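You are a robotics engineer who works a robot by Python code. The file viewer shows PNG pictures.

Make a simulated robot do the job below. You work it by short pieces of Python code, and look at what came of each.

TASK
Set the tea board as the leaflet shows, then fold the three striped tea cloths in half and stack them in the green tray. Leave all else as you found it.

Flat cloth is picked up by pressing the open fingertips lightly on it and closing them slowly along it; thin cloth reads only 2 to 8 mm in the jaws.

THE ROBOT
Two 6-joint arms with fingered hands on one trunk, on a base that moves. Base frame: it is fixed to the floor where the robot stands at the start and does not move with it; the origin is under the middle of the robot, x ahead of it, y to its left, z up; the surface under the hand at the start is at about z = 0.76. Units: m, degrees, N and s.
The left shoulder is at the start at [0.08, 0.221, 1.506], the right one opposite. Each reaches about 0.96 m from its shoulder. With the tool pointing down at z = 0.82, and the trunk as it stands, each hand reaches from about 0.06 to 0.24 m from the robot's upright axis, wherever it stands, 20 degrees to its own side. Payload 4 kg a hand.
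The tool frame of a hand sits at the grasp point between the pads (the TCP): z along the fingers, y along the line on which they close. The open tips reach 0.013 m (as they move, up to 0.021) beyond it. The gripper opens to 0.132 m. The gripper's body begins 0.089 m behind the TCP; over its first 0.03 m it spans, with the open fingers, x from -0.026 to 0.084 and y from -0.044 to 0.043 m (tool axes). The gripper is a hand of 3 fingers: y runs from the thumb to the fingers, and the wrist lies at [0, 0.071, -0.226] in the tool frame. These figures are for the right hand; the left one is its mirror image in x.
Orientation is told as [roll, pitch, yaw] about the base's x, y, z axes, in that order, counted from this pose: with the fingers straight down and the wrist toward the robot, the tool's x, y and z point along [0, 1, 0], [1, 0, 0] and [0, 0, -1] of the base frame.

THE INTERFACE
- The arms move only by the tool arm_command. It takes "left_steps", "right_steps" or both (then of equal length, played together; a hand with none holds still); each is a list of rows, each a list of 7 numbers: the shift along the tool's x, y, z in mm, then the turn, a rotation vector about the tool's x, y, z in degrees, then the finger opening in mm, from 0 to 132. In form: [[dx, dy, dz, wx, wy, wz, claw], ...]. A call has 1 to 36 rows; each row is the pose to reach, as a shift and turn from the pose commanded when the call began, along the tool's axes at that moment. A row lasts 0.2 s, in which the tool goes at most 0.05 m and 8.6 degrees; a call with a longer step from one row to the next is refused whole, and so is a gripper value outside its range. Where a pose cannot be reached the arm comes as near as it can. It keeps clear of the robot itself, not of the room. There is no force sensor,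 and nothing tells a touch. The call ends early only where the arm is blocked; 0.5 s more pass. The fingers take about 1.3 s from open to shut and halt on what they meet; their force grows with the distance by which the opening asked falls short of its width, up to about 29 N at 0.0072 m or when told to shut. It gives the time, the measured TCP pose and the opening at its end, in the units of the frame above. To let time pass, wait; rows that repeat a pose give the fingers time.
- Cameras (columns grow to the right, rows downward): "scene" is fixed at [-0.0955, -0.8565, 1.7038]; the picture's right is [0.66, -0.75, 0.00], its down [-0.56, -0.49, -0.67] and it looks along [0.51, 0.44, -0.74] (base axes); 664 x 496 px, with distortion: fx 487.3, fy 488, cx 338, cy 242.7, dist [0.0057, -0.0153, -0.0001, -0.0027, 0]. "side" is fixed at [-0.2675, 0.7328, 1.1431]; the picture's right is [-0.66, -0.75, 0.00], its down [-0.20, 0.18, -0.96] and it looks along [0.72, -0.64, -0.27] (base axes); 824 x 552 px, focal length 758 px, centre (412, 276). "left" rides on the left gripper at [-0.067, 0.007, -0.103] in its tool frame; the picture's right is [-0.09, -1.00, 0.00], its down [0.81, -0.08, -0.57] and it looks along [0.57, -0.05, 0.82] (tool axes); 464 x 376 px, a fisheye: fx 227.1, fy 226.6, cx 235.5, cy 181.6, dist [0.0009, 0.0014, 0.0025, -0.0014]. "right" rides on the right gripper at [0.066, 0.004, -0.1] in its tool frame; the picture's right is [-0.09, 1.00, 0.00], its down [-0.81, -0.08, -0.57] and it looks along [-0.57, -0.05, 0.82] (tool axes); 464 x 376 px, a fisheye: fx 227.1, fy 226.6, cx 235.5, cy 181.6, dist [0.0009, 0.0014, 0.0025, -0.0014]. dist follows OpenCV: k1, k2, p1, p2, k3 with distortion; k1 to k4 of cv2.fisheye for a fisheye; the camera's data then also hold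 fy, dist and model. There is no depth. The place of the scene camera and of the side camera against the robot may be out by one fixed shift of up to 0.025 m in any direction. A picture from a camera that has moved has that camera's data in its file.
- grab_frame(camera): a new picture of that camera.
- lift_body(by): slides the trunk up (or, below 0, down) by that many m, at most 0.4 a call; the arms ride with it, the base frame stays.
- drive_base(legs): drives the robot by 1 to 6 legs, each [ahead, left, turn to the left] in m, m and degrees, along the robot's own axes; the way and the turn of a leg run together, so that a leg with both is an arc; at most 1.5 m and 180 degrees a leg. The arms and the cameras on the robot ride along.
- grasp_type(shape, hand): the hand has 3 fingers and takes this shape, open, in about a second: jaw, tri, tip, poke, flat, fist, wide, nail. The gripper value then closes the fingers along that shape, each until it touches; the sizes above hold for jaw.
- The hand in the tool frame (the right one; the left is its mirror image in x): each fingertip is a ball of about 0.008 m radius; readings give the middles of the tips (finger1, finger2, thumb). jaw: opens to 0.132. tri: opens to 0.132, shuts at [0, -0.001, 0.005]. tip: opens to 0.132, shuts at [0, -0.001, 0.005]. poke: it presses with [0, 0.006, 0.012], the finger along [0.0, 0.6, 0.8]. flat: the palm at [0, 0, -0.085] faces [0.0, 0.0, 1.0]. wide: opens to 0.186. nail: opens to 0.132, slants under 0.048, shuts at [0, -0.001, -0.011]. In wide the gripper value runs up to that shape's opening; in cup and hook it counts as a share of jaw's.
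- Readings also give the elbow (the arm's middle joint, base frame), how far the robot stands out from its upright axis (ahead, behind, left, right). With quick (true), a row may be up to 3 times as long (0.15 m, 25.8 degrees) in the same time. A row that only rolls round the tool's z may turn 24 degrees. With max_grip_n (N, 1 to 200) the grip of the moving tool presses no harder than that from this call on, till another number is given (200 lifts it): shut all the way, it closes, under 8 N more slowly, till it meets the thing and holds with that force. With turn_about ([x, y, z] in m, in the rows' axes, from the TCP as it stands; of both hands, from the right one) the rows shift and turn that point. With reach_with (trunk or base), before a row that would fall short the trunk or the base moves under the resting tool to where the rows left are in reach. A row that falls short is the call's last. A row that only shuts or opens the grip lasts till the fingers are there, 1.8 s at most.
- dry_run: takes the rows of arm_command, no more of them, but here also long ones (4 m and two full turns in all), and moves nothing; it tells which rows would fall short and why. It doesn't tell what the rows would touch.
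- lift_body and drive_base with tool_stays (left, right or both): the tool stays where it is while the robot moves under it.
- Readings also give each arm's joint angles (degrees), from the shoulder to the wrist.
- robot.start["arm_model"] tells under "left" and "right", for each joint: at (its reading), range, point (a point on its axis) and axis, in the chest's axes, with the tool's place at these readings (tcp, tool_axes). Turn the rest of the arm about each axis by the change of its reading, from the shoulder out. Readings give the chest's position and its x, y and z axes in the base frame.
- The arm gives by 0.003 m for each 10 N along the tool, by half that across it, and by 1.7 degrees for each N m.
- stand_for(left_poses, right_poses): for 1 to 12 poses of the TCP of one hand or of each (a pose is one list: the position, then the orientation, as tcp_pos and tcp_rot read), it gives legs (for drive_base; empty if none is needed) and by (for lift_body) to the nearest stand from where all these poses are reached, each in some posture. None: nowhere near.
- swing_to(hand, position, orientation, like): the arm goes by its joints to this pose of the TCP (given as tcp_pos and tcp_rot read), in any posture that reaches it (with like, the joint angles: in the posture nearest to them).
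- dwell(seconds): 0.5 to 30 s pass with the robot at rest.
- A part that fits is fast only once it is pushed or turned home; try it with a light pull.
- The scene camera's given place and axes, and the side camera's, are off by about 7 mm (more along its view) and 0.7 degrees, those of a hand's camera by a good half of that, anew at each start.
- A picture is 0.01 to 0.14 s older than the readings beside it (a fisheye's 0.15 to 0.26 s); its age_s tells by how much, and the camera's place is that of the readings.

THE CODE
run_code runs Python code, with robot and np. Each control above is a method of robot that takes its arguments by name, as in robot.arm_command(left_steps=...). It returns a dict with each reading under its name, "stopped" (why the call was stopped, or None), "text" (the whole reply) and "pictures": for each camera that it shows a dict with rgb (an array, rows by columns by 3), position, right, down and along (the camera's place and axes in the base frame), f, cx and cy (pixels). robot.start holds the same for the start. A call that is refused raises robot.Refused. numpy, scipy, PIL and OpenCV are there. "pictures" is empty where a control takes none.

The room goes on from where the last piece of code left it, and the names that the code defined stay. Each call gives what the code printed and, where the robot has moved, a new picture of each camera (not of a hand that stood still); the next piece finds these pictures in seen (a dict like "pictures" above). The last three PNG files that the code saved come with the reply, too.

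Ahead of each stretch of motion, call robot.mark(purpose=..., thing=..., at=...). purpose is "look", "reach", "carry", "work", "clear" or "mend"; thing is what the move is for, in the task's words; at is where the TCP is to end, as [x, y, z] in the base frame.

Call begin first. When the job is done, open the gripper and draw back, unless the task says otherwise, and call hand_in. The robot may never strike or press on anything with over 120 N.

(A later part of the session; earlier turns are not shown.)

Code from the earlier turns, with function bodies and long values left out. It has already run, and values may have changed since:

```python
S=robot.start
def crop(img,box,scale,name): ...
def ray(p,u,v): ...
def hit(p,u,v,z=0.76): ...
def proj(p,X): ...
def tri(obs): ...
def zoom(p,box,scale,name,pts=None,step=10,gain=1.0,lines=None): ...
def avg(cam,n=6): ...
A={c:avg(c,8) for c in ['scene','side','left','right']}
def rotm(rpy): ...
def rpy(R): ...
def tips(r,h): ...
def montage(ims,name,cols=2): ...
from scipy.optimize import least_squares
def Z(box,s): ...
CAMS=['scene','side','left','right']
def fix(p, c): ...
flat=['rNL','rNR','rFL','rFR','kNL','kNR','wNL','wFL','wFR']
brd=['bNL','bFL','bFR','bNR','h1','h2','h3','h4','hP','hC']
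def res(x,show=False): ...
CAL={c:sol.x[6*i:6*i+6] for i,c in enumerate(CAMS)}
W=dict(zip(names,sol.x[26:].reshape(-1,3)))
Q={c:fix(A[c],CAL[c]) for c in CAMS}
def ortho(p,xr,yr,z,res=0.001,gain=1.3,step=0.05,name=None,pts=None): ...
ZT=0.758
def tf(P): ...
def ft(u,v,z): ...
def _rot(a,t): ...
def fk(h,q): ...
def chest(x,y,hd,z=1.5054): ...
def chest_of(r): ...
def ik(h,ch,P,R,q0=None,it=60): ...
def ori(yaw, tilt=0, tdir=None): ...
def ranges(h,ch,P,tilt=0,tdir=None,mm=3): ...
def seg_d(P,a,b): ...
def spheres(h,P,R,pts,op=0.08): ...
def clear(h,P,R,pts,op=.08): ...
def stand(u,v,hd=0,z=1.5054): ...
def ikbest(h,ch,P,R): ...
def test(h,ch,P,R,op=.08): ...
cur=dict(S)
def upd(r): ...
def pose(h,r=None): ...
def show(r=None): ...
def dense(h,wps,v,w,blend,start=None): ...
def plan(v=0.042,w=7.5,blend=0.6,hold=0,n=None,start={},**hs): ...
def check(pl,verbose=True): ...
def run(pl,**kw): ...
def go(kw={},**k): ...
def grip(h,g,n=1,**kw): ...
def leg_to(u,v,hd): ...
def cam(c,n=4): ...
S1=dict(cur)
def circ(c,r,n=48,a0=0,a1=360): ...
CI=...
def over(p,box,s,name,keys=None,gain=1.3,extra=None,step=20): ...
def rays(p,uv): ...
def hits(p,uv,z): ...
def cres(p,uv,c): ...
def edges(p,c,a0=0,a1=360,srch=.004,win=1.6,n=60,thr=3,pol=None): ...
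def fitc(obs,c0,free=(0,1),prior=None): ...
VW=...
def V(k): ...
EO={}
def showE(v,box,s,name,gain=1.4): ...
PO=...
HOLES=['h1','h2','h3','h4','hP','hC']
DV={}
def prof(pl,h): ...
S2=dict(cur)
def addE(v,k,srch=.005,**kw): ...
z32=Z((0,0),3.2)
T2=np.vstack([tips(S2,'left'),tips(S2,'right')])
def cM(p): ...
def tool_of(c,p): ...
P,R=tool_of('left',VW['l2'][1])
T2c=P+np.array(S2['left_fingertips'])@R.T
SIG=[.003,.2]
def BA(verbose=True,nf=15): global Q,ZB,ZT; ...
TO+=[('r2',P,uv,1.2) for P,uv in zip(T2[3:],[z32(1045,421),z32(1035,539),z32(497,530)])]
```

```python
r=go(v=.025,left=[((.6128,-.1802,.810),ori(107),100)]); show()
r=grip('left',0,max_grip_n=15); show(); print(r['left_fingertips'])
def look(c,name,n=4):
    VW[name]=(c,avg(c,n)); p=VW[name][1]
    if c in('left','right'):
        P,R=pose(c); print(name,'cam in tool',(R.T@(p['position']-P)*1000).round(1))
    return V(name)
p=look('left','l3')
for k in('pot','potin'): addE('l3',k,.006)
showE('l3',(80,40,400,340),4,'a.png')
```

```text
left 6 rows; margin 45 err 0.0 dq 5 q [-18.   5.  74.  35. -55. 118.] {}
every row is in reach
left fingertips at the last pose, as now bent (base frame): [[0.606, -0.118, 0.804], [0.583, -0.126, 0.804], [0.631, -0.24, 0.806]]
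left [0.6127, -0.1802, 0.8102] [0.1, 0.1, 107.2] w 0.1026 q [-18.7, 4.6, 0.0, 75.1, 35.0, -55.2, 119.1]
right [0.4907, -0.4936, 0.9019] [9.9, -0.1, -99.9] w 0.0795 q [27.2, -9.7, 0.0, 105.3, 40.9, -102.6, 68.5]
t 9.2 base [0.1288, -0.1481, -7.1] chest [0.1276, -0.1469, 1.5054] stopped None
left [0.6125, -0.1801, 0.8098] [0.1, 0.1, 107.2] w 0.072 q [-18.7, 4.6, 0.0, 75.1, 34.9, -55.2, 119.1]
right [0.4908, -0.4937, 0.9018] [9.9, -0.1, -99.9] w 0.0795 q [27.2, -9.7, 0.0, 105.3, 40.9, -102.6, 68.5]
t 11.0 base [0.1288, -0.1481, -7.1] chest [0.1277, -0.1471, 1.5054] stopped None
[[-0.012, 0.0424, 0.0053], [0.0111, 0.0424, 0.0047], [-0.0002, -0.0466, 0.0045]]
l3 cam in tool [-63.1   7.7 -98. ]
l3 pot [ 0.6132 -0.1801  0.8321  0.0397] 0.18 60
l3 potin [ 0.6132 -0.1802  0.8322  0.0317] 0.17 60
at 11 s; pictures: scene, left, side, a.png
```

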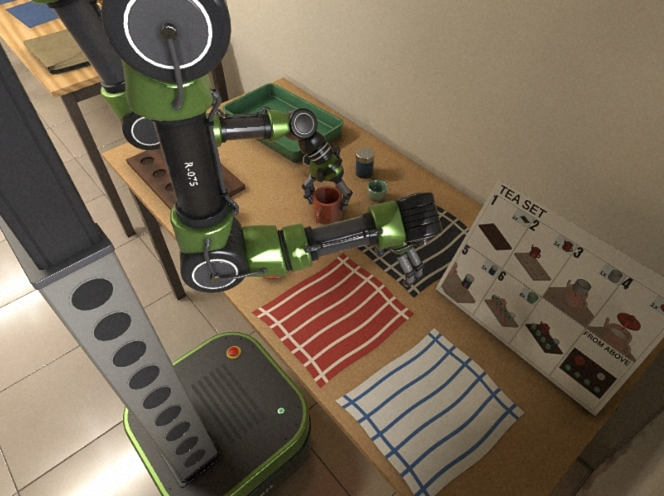

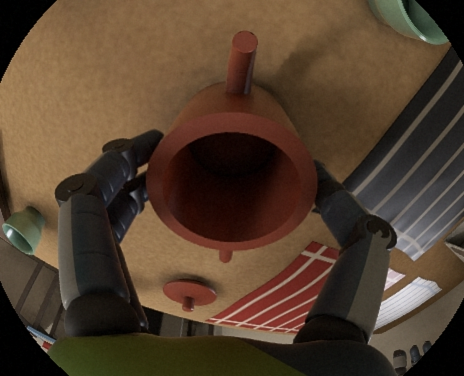

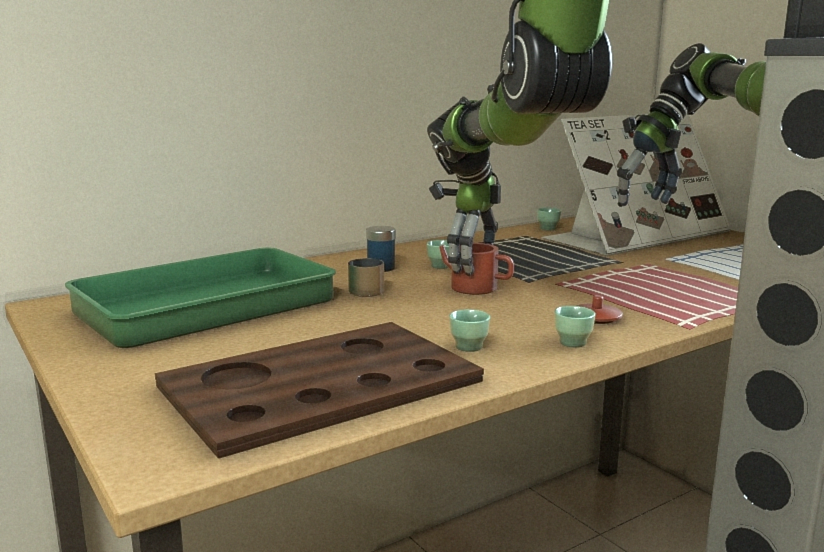

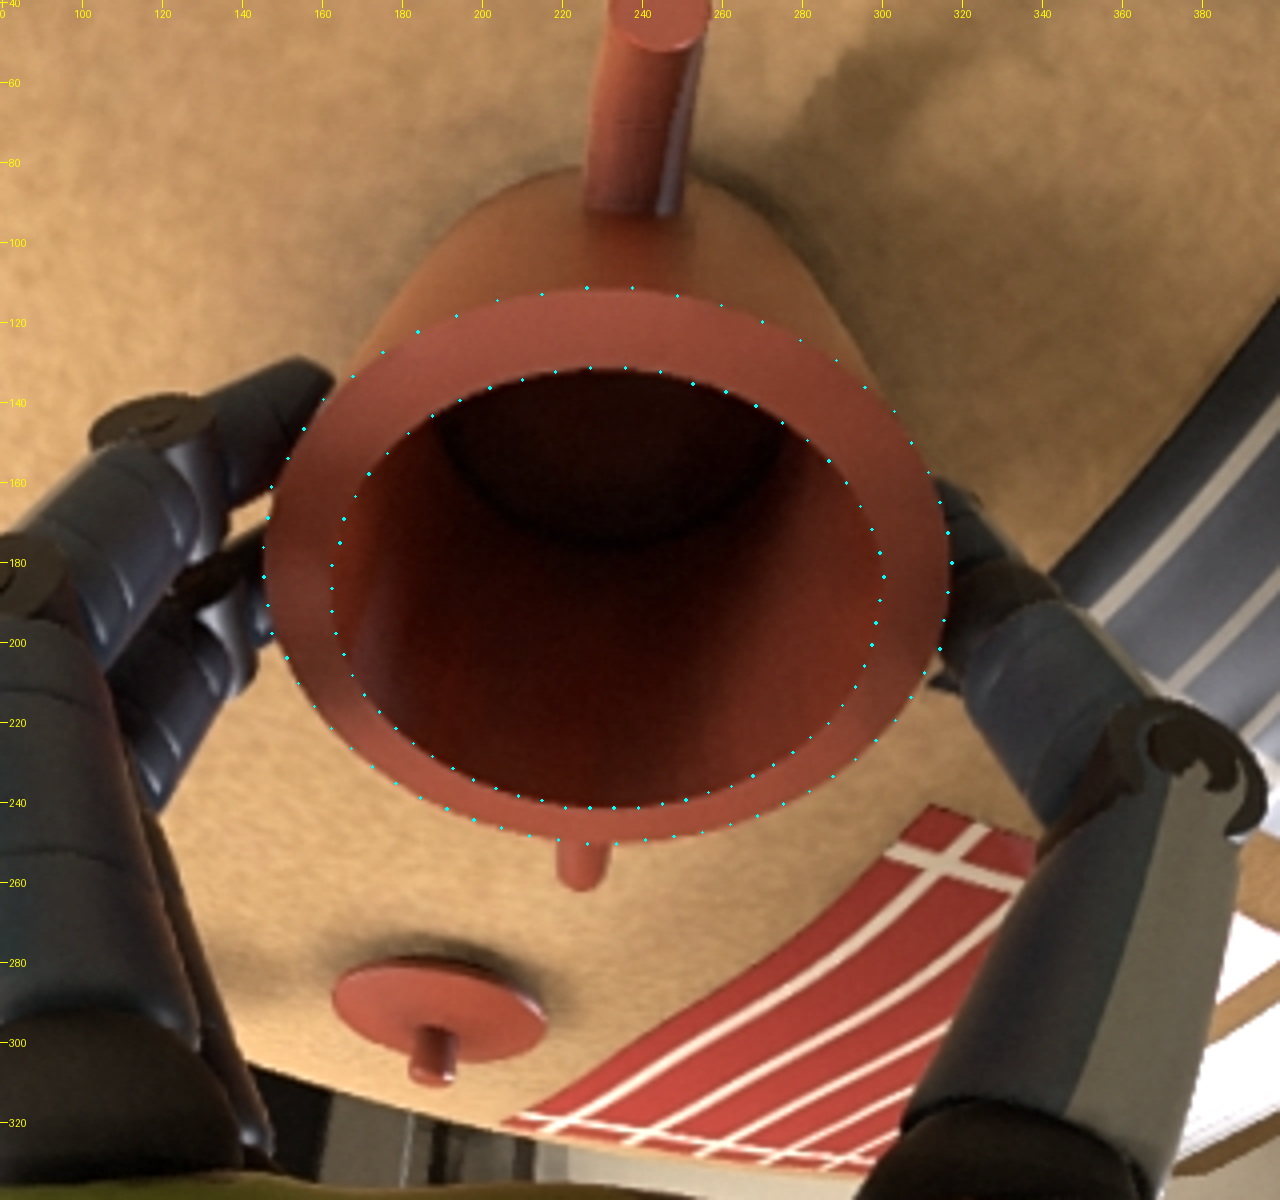

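```python
def tipcentre(h):
    t=np.array(cur[h+'_fingertips']); A_=2*(t[1:,:2]-t[0,:2]); b_=(t[1:,:2]**2).sum(1)-(t[0,:2]**2).sum(); c=np.linalg.solve(A_,b_); return c,np.linalg.norm(t[0,:2]-c)
print(tipcentre('left'))
P,R=pose('left'); off=np.array([-.0005,-.001,0]); zg=P[2]
Rp=ori(173.2); tgt=CI['hP'][:3]-Rp@off; tgt[2]=zg+(ZB-ZT)+.016
robot.mark(purpose='carry',thing='teapot',at=[float(tgt[0]),float(tgt[1]),float(zg+.011)])
r=go(v=[.03,.042,.03],left=[(P+[0,0.005,.06],None),(tgt+[.005,-.03,.03],ori(171)),(tgt,Rp)]); show(); print(tipcentre('left'))
p=look('left','l4'); ps=look('side','sd4')
dz=cur['left_tcp_pos'][2]-zg
held=CI['potin'].copy(); held[:2]=CI['hP'][:2]; held[2]+=dz
e=edges(p,held,srch=.006); c,m,n=fitc([(p,e)],held); e=edges(p,c,srch=0); print('pot rim',fitc([(p,e)],held),fitc([(p,e)],held,(0,1,2)))
over(p,(0,0,464,376),3.2,'a.png',keys=HOLES,extra=circ(held[:3],held[3]),gain=1.6)
bot=held.copy(); bot[2]=ZT+dz; bot[3]=.0397
over(ps,(170,270,310,400),9,'b.png',keys=['hP'],extra=np.vstack([circ(bot[:3],bot[3]),circ(held[:3],.0397)]),gain=1.5)
```

```text
(array([-0.00045  , -0.0013509]), np.float64(0.045249791739779))
left 18 rows; margin 41 err 0.0 dq 7 q [ 62.  -4.  90.  37. -69. 111.] {}
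every row is in reach
left fingertips at the last pose, as now bent (base frame): [[0.464, 0.355, 0.842], [0.461, 0.332, 0.842], [0.551, 0.333, 0.843]]
left [0.505, 0.3383, 0.8468] [-0.4, 0.0, 173.3] w 0.0717 q [61.9, -4.8, 0.0, 91.9, 36.9, -69.3, 110.7]
right [0.4909, -0.4927, 0.902] [9.9, -0.1, -99.9] w 0.0795 q [27.2, -9.6, 0.0, 105.2, 40.9, -102.6, 68.5]
t 16.1 base [0.1288, -0.1481, -7.1] chest [0.1271, -0.1454, 1.5054] stopped None
(array([-0.00045  , -0.0013509]), np.float64(0.045249791739779))
l4 cam in tool [-65.3   6.9 -99.1]
pot rim (array([0.50565215, 0.34055398, 0.86918399, 0.03144754]), np.float64(0.19), 60) (array([0.50564677, 0.34051285, 0.86910909, 0.03144754]), np.float64(0.18), 60)
at 16 s; pictures: scene, left, side, a.png, b.png
```

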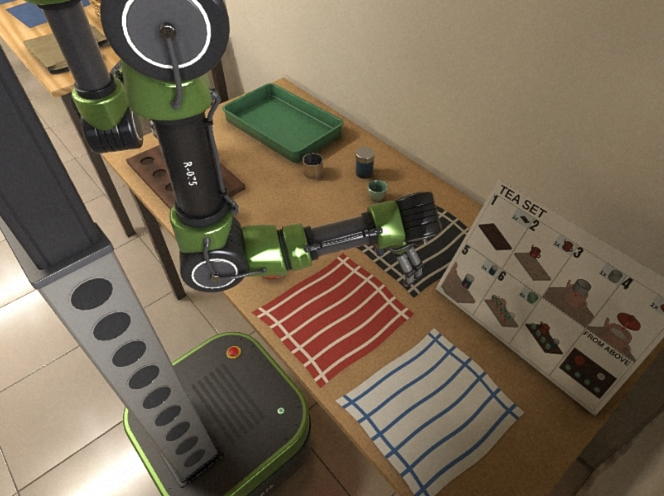

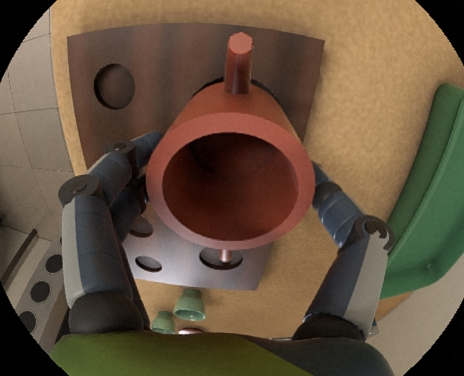

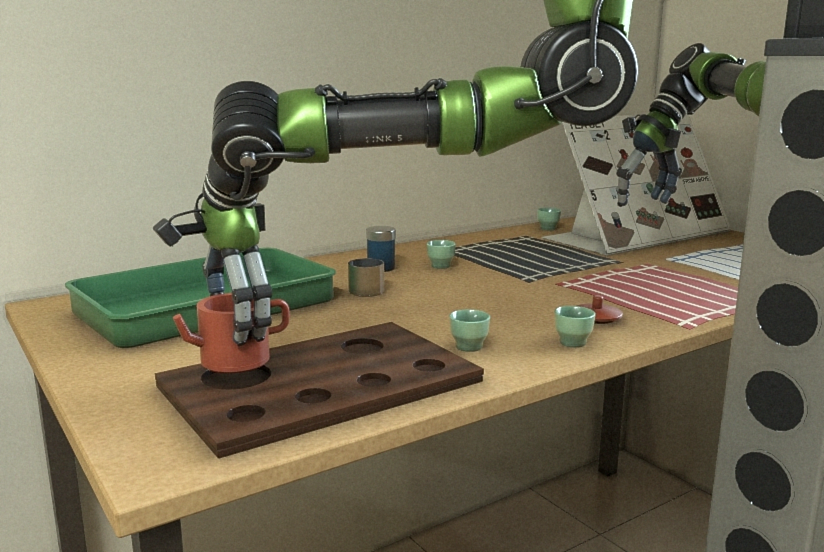

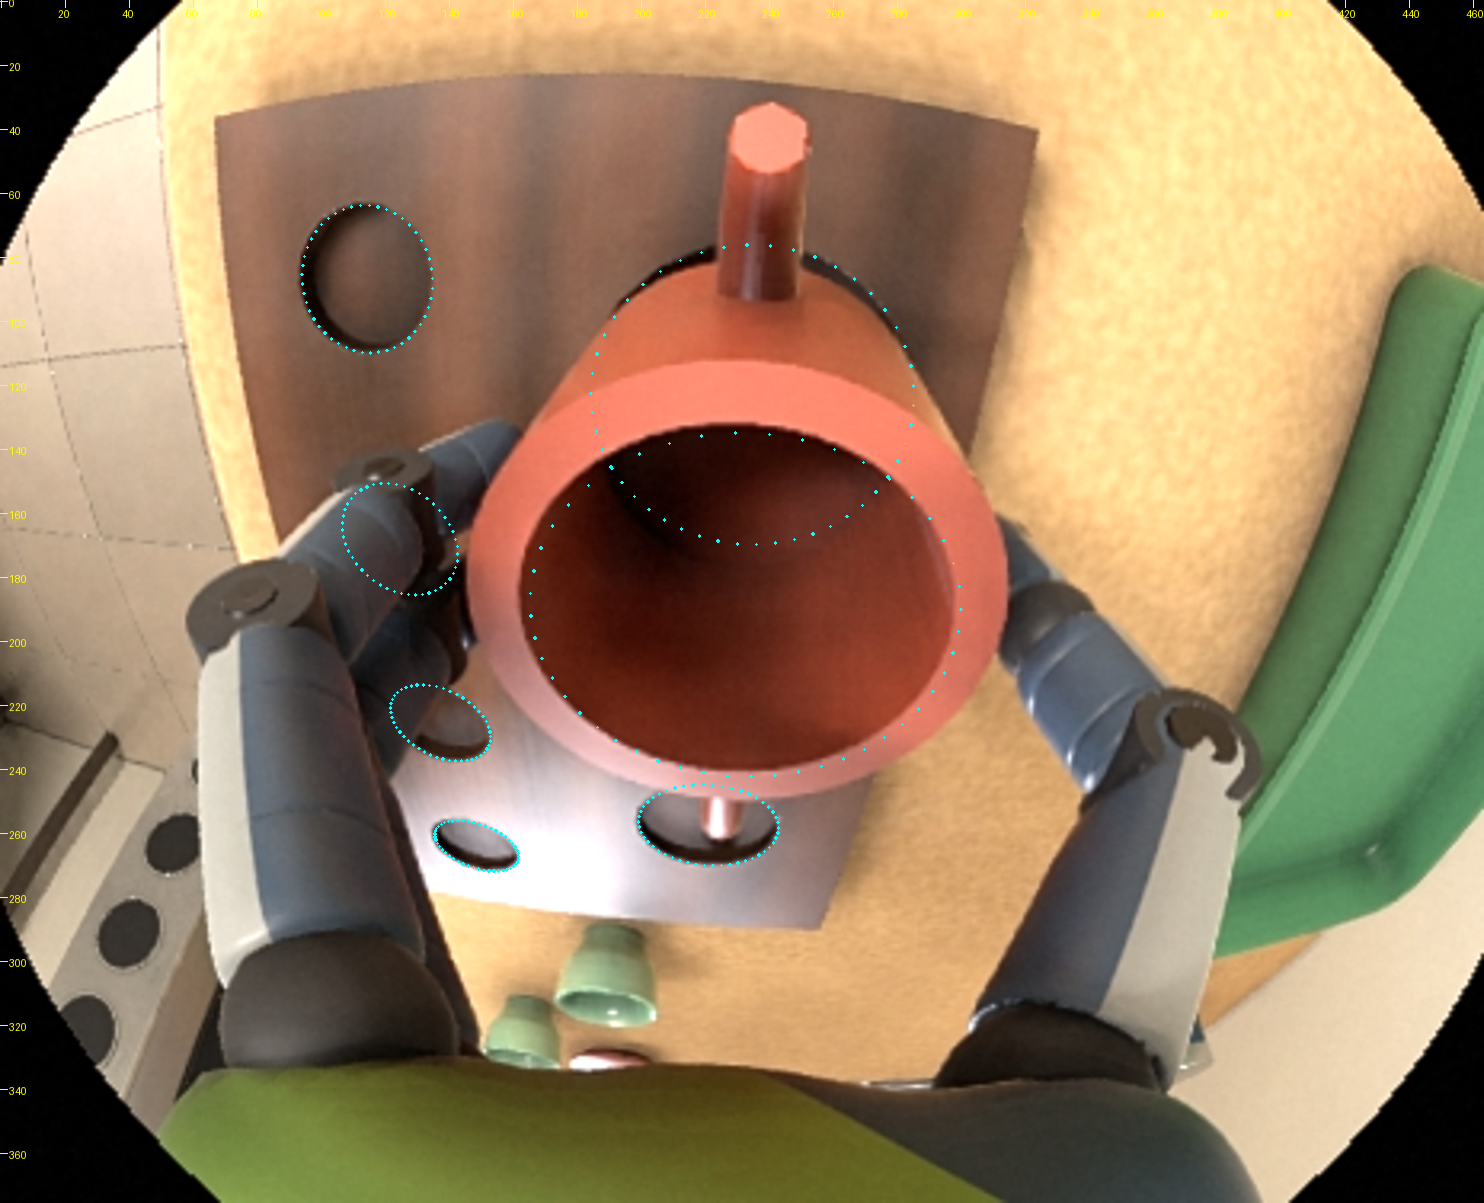

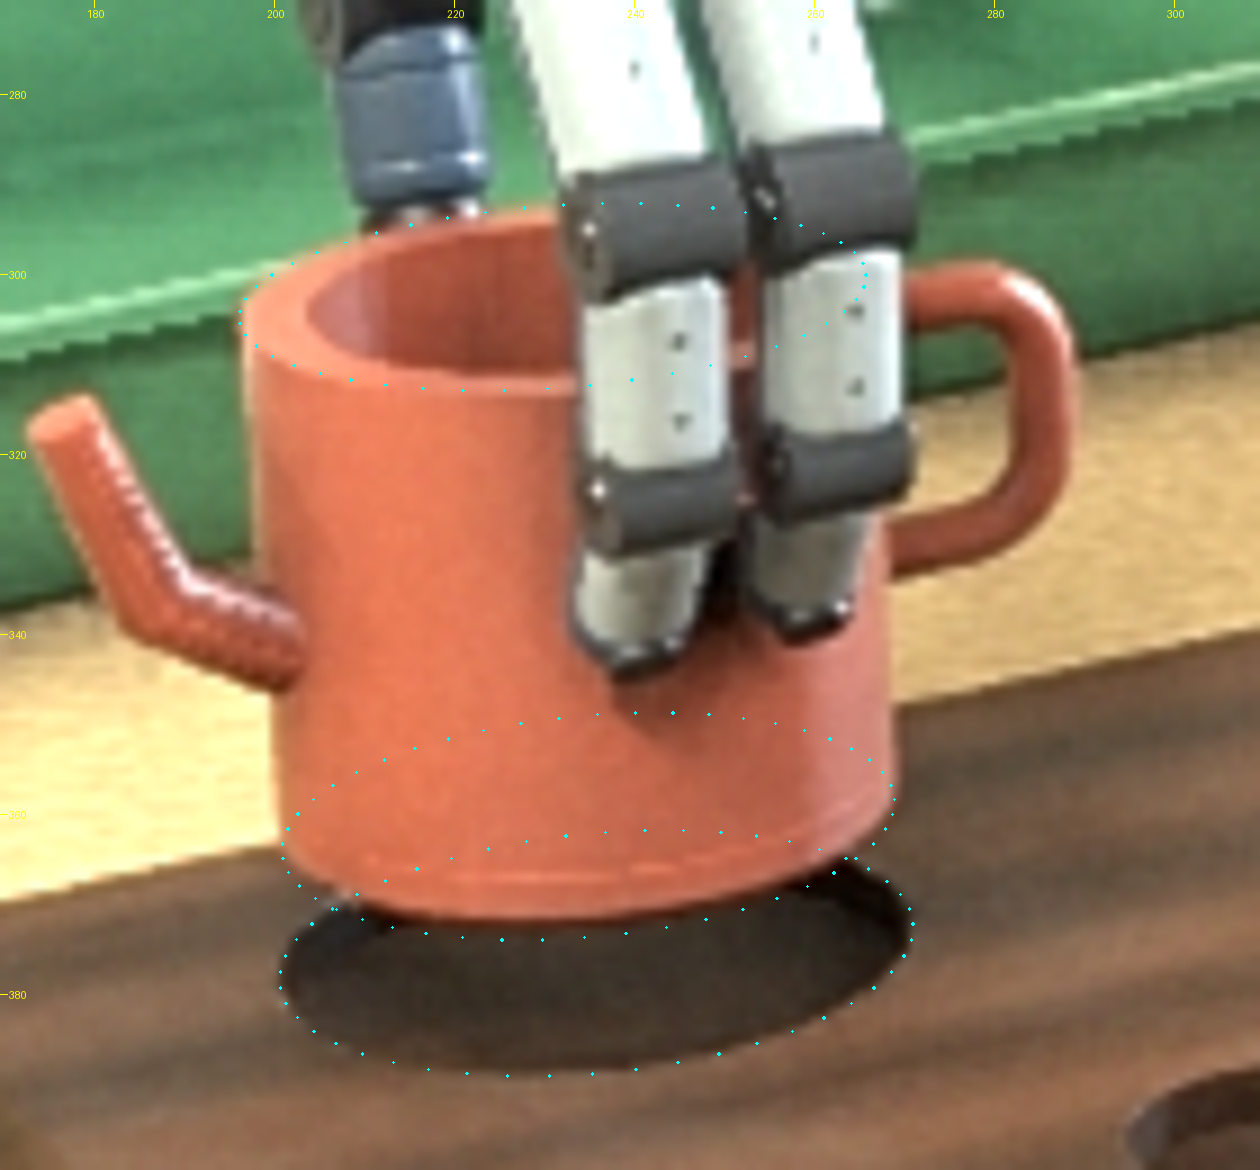

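```python
def viewfit(v,keys,srch=.003,kw={},rot=False):
    # shift of this view that puts the known circles on their edges
    p=V(v); obs=[]
    for k in keys:
        e=edges(p,CI[k],srch=srch,**kw.get(k,{})); c,m,n=fitc([(p,e)],CI[k]); e=edges(p,c,srch=0,**kw.get(k,{})); c,m,n=fitc([(p,e)],CI[k]); obs.append((k,e)); print('  ',k,((c-CI[k])[:2]*1000).round(1),m,n)
    def f(x): 
        q=fix(p,x); return np.concatenate([cres(q,e,CI[k])/.4 for k,e in obs]+[x[:3]/.002,x[3:]/np.radians(.1)])
    s=least_squares(f,np.zeros(6),loss='cauchy',x_scale=.001); q=fix(p,s.x); print('  view shift',((q['position']-p['position'])*1000).round(1),np.degrees(s.x[3:]).round(2)); return q
q=viewfit('l4',['h1','h4','hC'])
c,m,n=fitc([(q,e)],held,(0,1,2)); print(c,m); d=CI['hP'][:2]-c[:2]; print(d*1000)
```

```text
h1 [-0.   0.4] 0.21 60
   h4 [-0.   1.1] 0.19 60
   hC [-0.2  1.5] 0.19 48
  view shift [-0.8  0.4 -0.1] [-0.21  0.23  0.03]
[0.50530215 0.34064795 0.86933319 0.03144754] 0.18
[ 1.55526472 -1.36852382]
at 16 s; pictures: none, as the robot has not moved
```

```python
P,R=pose('left'); T_=np.array([P[0]+.0013,P[1]-.0011,.8208])
r=go(v=[.012,.008],blend=.3,hold=1,left=[(T_+[0,0,.016],ori(173.2)),(T_,None)]); show()
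p=look('left','l5'); ps=look('side','sd5')
held=CI['potin'].copy(); held[:2]=CI['hP'][:2]; held[2]+=cur['left_tcp_pos'][2]-zg
q=viewfit('l5',['h1','h4'])
e=edges(p,held,srch=.003); c,m,n=fitc([(p,e)],held); e=edges(p,c,srch=0); print('pot rim',held,fitc([(q,e)],held,(0,1,2)))
over(ps,(170,290,310,400),9,'b.png',keys=['hP'],extra=circ(held[:3],.0397),gain=1.5)
```

```text
left 5 rows; margin 45 err 0.0 dq 2 q [ 61.  -3.  86.  38. -66. 108.] {}
every row is in reach
left fingertips at the last pose, as now bent (base frame): [[0.465, 0.354, 0.816], [0.462, 0.33, 0.816], [0.552, 0.332, 0.817]]
left [0.5063, 0.3372, 0.8207] [0.1, 0.1, 173.3] w 0.0717 q [61.8, -3.8, 0.0, 86.4, 38.3, -66.0, 108.0]
right [0.4909, -0.4926, 0.9021] [9.9, -0.1, -99.9] w 0.0795 q [27.2, -9.7, 0.0, 105.2, 40.9, -102.6, 68.5]
t 17.4 base [0.1288, -0.1481, -7.1] chest [0.1273, -0.1452, 1.5054] stopped None
l5 cam in tool [-65.3   6.9 -99.1]
   h1 [0.8 0.9] 0.18 60
   h4 [1.  3.9] 0.22 54
  view shift [-1.1  0.4  0.7] [-0.32  0.3  -0.03]
pot rim [0.50685741 0.33927943 0.84308399 0.03144754] (array([0.50642989, 0.33975858, 0.84440117, 0.03144754]), np.float64(0.19), 60)
at 17 s; pictures: scene, left, side, b.png
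```

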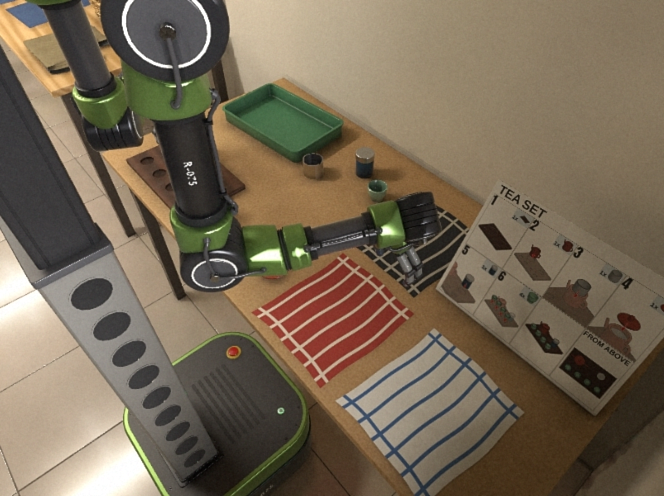

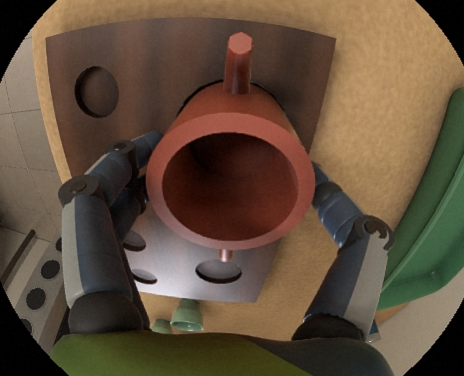

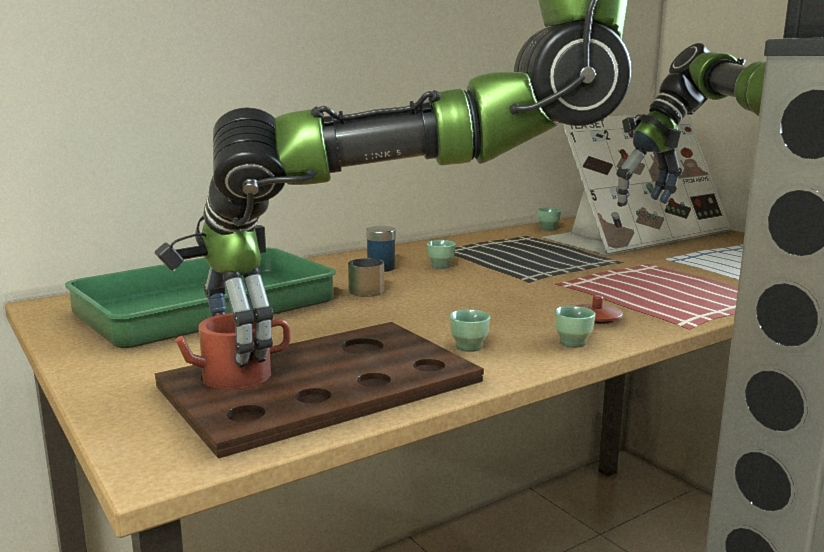

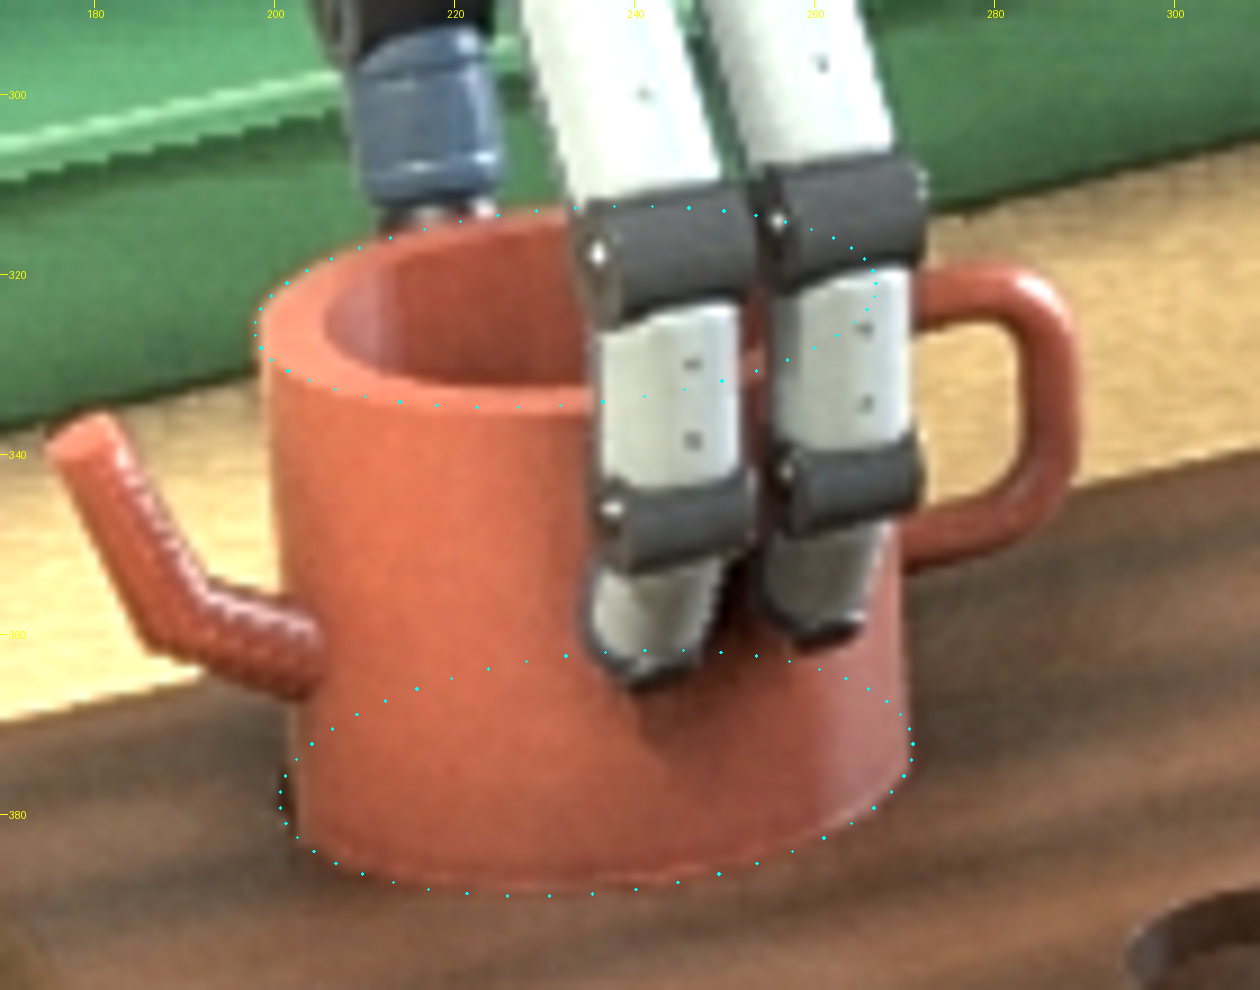

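```python
P,R=pose('left')
robot.mark(purpose='clear',thing='teapot',at=[float(P[0]),float(P[1]),.89])
r=run(plan(n=2,left=[(P-[0,0,.0008],None,96)]))
inf=np.array([.7188,-.0245,.8105])
robot.mark(purpose='reach',thing='infuser',at=inf.tolist())
r=go(v=[.03,.042,.042,.025],blend=.5,left=[(P+[0,0,.075],None,96),(P+[.05,-.08,.085],ori(168),92),(inf+[-.005,.008,.07],ori(150),84),(inf,ori(150),82)]); show()
p=look('left','l6'); ps=look('side','sd6')
CI['inf']=np.array([*W['inf'],.030])
e=edges(p,CI['inf'],srch=.005); c,m,n=fitc([(p,e)],CI['inf']); e=edges(p,c,srch=0); print(fitc([(p,e)],c,(0,1,3)))
zoom(p,(100,60,380,300),5,'a.png',e,step=20,gain=1.5)
held=CI['potin'].copy(); held[:2]=CI['hP'][:2]; held[2]=.843
over(ps,(170,290,310,400),9,'b.png',keys=['hP'],extra=circ(held[:3],.0397),gain=1.5)
```

```text
left 18 rows; margin 23 err 0.0 dq 7 q [  0.  10.  68.  22. -43. 145.] {}
every row is in reach
left fingertips at the last pose, as now bent (base frame): [[0.677, 0.014, 0.804], [0.665, -0.007, 0.805], [0.767, -0.053, 0.806]]
left [0.7179, -0.0251, 0.8108] [0.2, 0.0, 150.0] w 0.0825 q [0.4, 9.2, 0.0, 69.5, 21.8, -43.2, 145.8]
right [0.4906, -0.4933, 0.9019] [9.9, -0.1, -99.9] w 0.0795 q [27.2, -9.8, 0.0, 105.3, 40.9, -102.6, 68.5]
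t 22.9 base [0.1288, -0.1481, -7.1] chest [0.1278, -0.1464, 1.5054] stopped None
l6 cam in tool [-63.4   7.  -97.6]
(array([ 0.71767599, -0.02322448,  0.81201032,  0.03034127]), np.float64(0.15), 41)
at 23 s; pictures: scene, left, side, a.png, b.png
```

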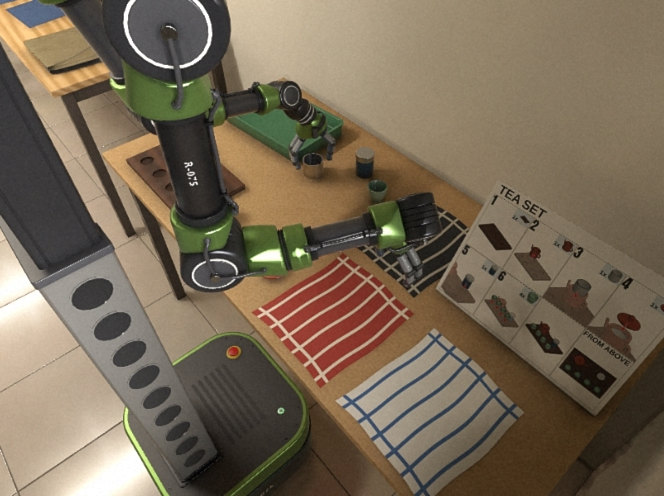

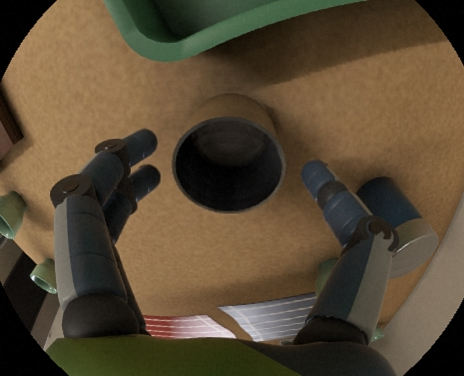

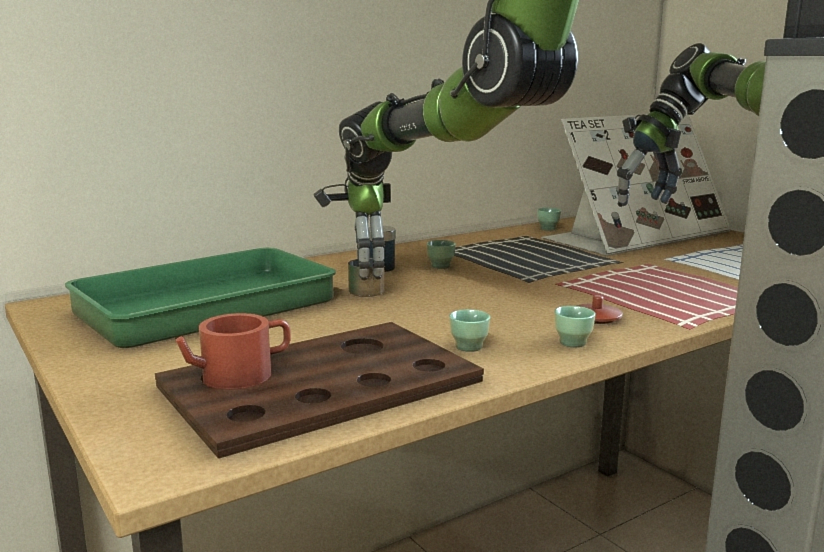

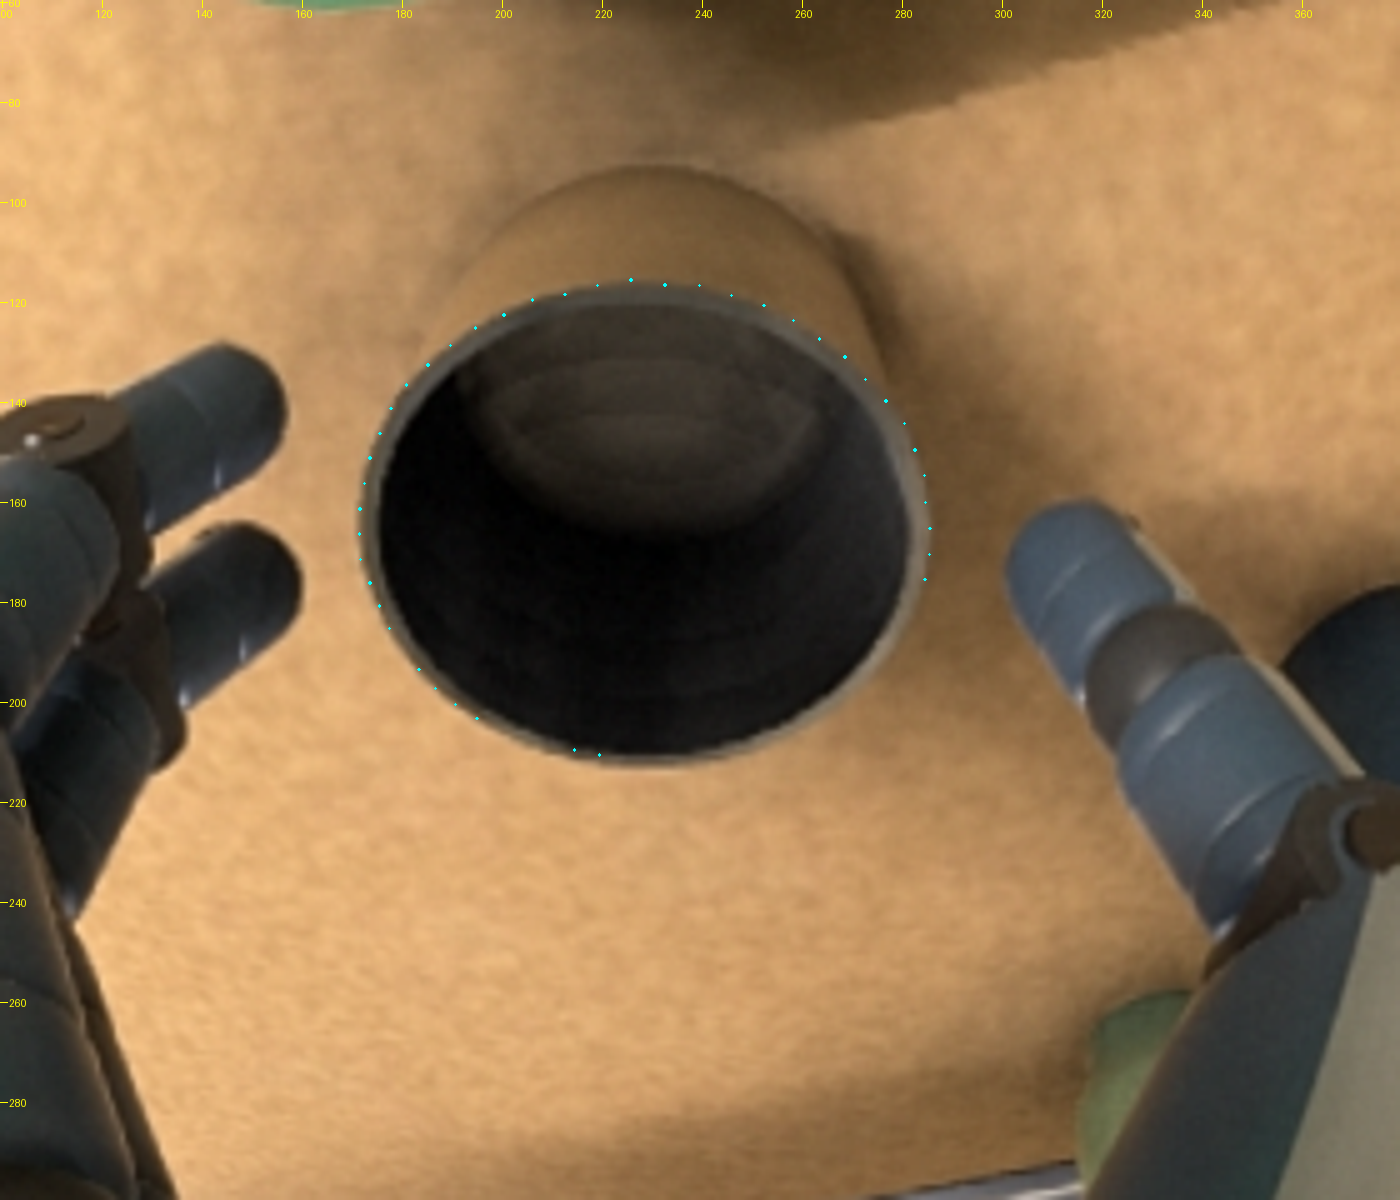

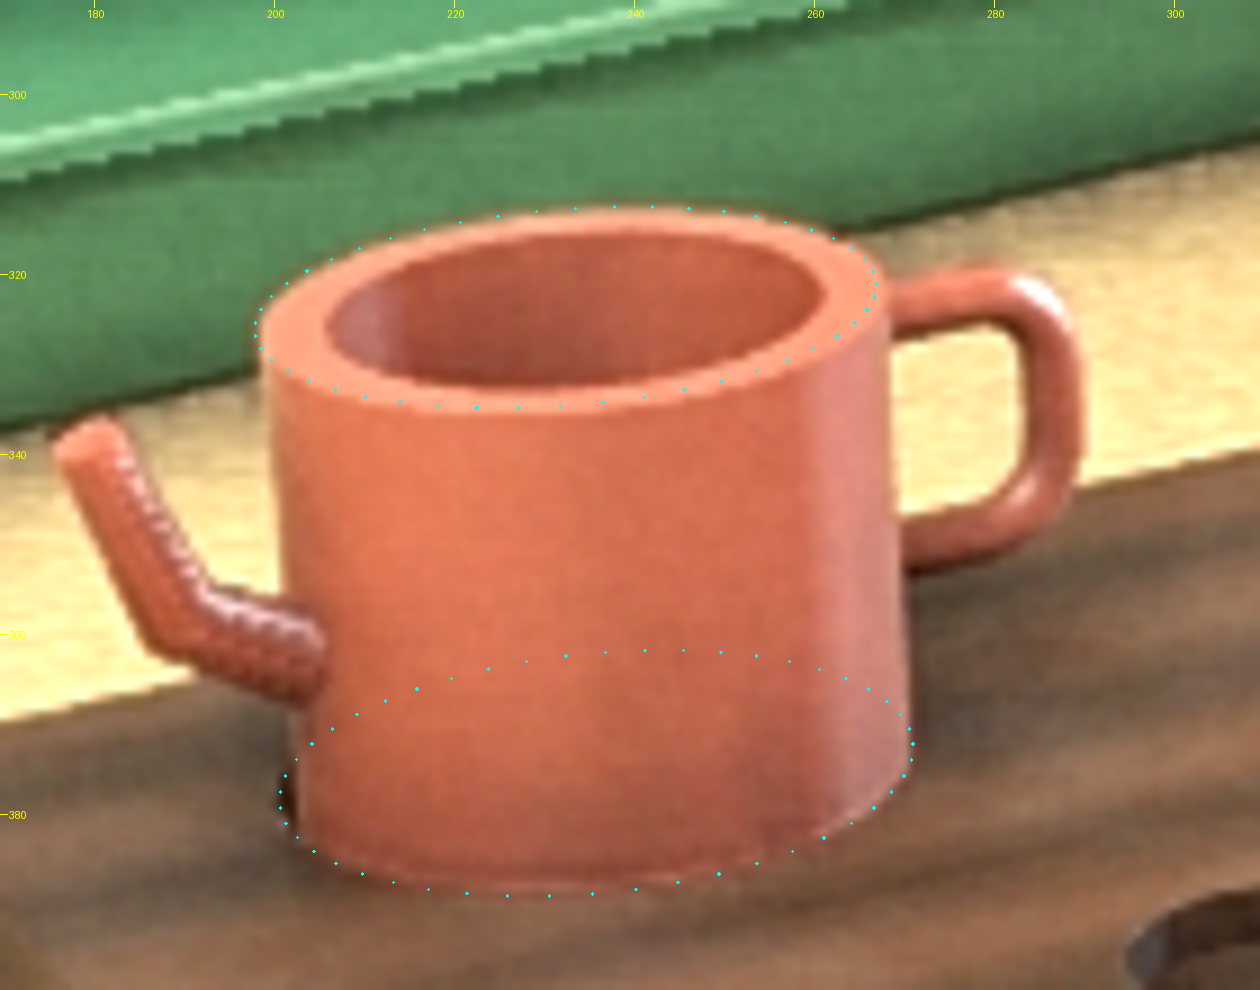

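```python
e=edges(ps,held,srch=.002); c,m,n=fitc([(ps,e)],held); e=edges(ps,c,srch=0); print('pot by side',fitc([(ps,e)],held))
held[2]=.8425; cp=fitc([(ps,e)],held)[0]; print(cp)
r=grip('left',0,max_grip_n=8); print(r['left_gripper_width'],r['left_fingertips'],tipcentre('left'))
P,R=pose('left'); zg=P[2]; off=np.r_[tipcentre('left')[0],0]
CI['potin']=np.array([.5062,.3383,.8428,.0314]); CI['pot']=np.array([.5062,.3383,.8428,.0397])
Rp=ori(165); tgt=CI['potin'][:3]-Rp@off; tgt[2]=zg+(.8428-ZT)+.014
robot.mark(purpose='carry',thing='infuser',at=[float(tgt[0]),float(tgt[1]),.86])
r=go(v=[.03,.042,.042,.02],blend=.5,left=[(P+[-.01,-.003,.07],None),(P+[-.08,.1,.125],ori(155)),(tgt+[.006,-.012,.025],Rp),(tgt,Rp)]); show(); print(tipcentre('left'))
p=look('left','l7'); ps=look('side','sd7')
dz=cur['left_tcp_pos'][2]-zg
hi=np.array([*CI['potin'][:2],.812+dz,.0280])
e=edges(p,hi,srch=.005,pol=[1,1,1]); c,m,n=fitc([(p,e)],hi); e=edges(p,c,srch=0,pol=[1,1,1]); print('inf inner',hi,fitc([(p,e)],hi,(0,1,3)))
over(p,(40,20,400,300),4,'a.png',keys=HOLES+['pot','potin'],extra=circ(hi[:3],hi[3]),gain=1.6)
over(ps,(170,245,310,360),9,'b.png',keys=['potin'],extra=np.vstack([circ([*hi[:2],ZT+dz],.030),circ(hi[:3],.030)]),gain=1.5)
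```

```text
pot by side (array([0.50448008, 0.33959573, 0.843     , 0.03144754]), np.float64(0.2), 60)
[0.50575567 0.3389228  0.8425     0.03144754]
0.054 [[-0.0121, 0.0371, 0.004], [0.0116, 0.036, 0.0051], [-0.0008, -0.0346, 0.0043]] (array([-0.00185478,  0.00197421]), np.float64(0.03658941783005494))
left 16 rows; margin 21 err 0.0 dq 7 q [ 62.  -3. 101.  37. -83. 110.] {}
every row is in reach
left fingertips at the last pose, as now bent (base frame): [[0.476, 0.358, 0.904], [0.471, 0.335, 0.904], [0.542, 0.328, 0.905]]
left [0.5083, 0.3366, 0.9098] [0.0, -0.2, 164.7] w 0.054 q [62.0, -3.7, 0.0, 101.3, 37.4, -83.3, 110.2]
right [0.4909, -0.4928, 0.902] [9.9, -0.1, -99.9] w 0.0795 q [27.1, -9.6, 0.0, 105.2, 40.9, -102.6, 68.6]
t 28.3 base [0.1288, -0.1481, -7.1] chest [0.1271, -0.1456, 1.5054] stopped None
(array([-0.00366482,  0.00168895]), np.float64(0.03640185270432222))
l7 cam in tool [-65.4   7.3 -99.4]
inf inner [0.5062 0.3383 0.9112 0.028 ] (array([0.50694191, 0.3386032 , 0.9112    , 0.02825261]), np.float64(0.15), 60)
at 28 s; pictures: scene, left, side, a.png, b.png
```

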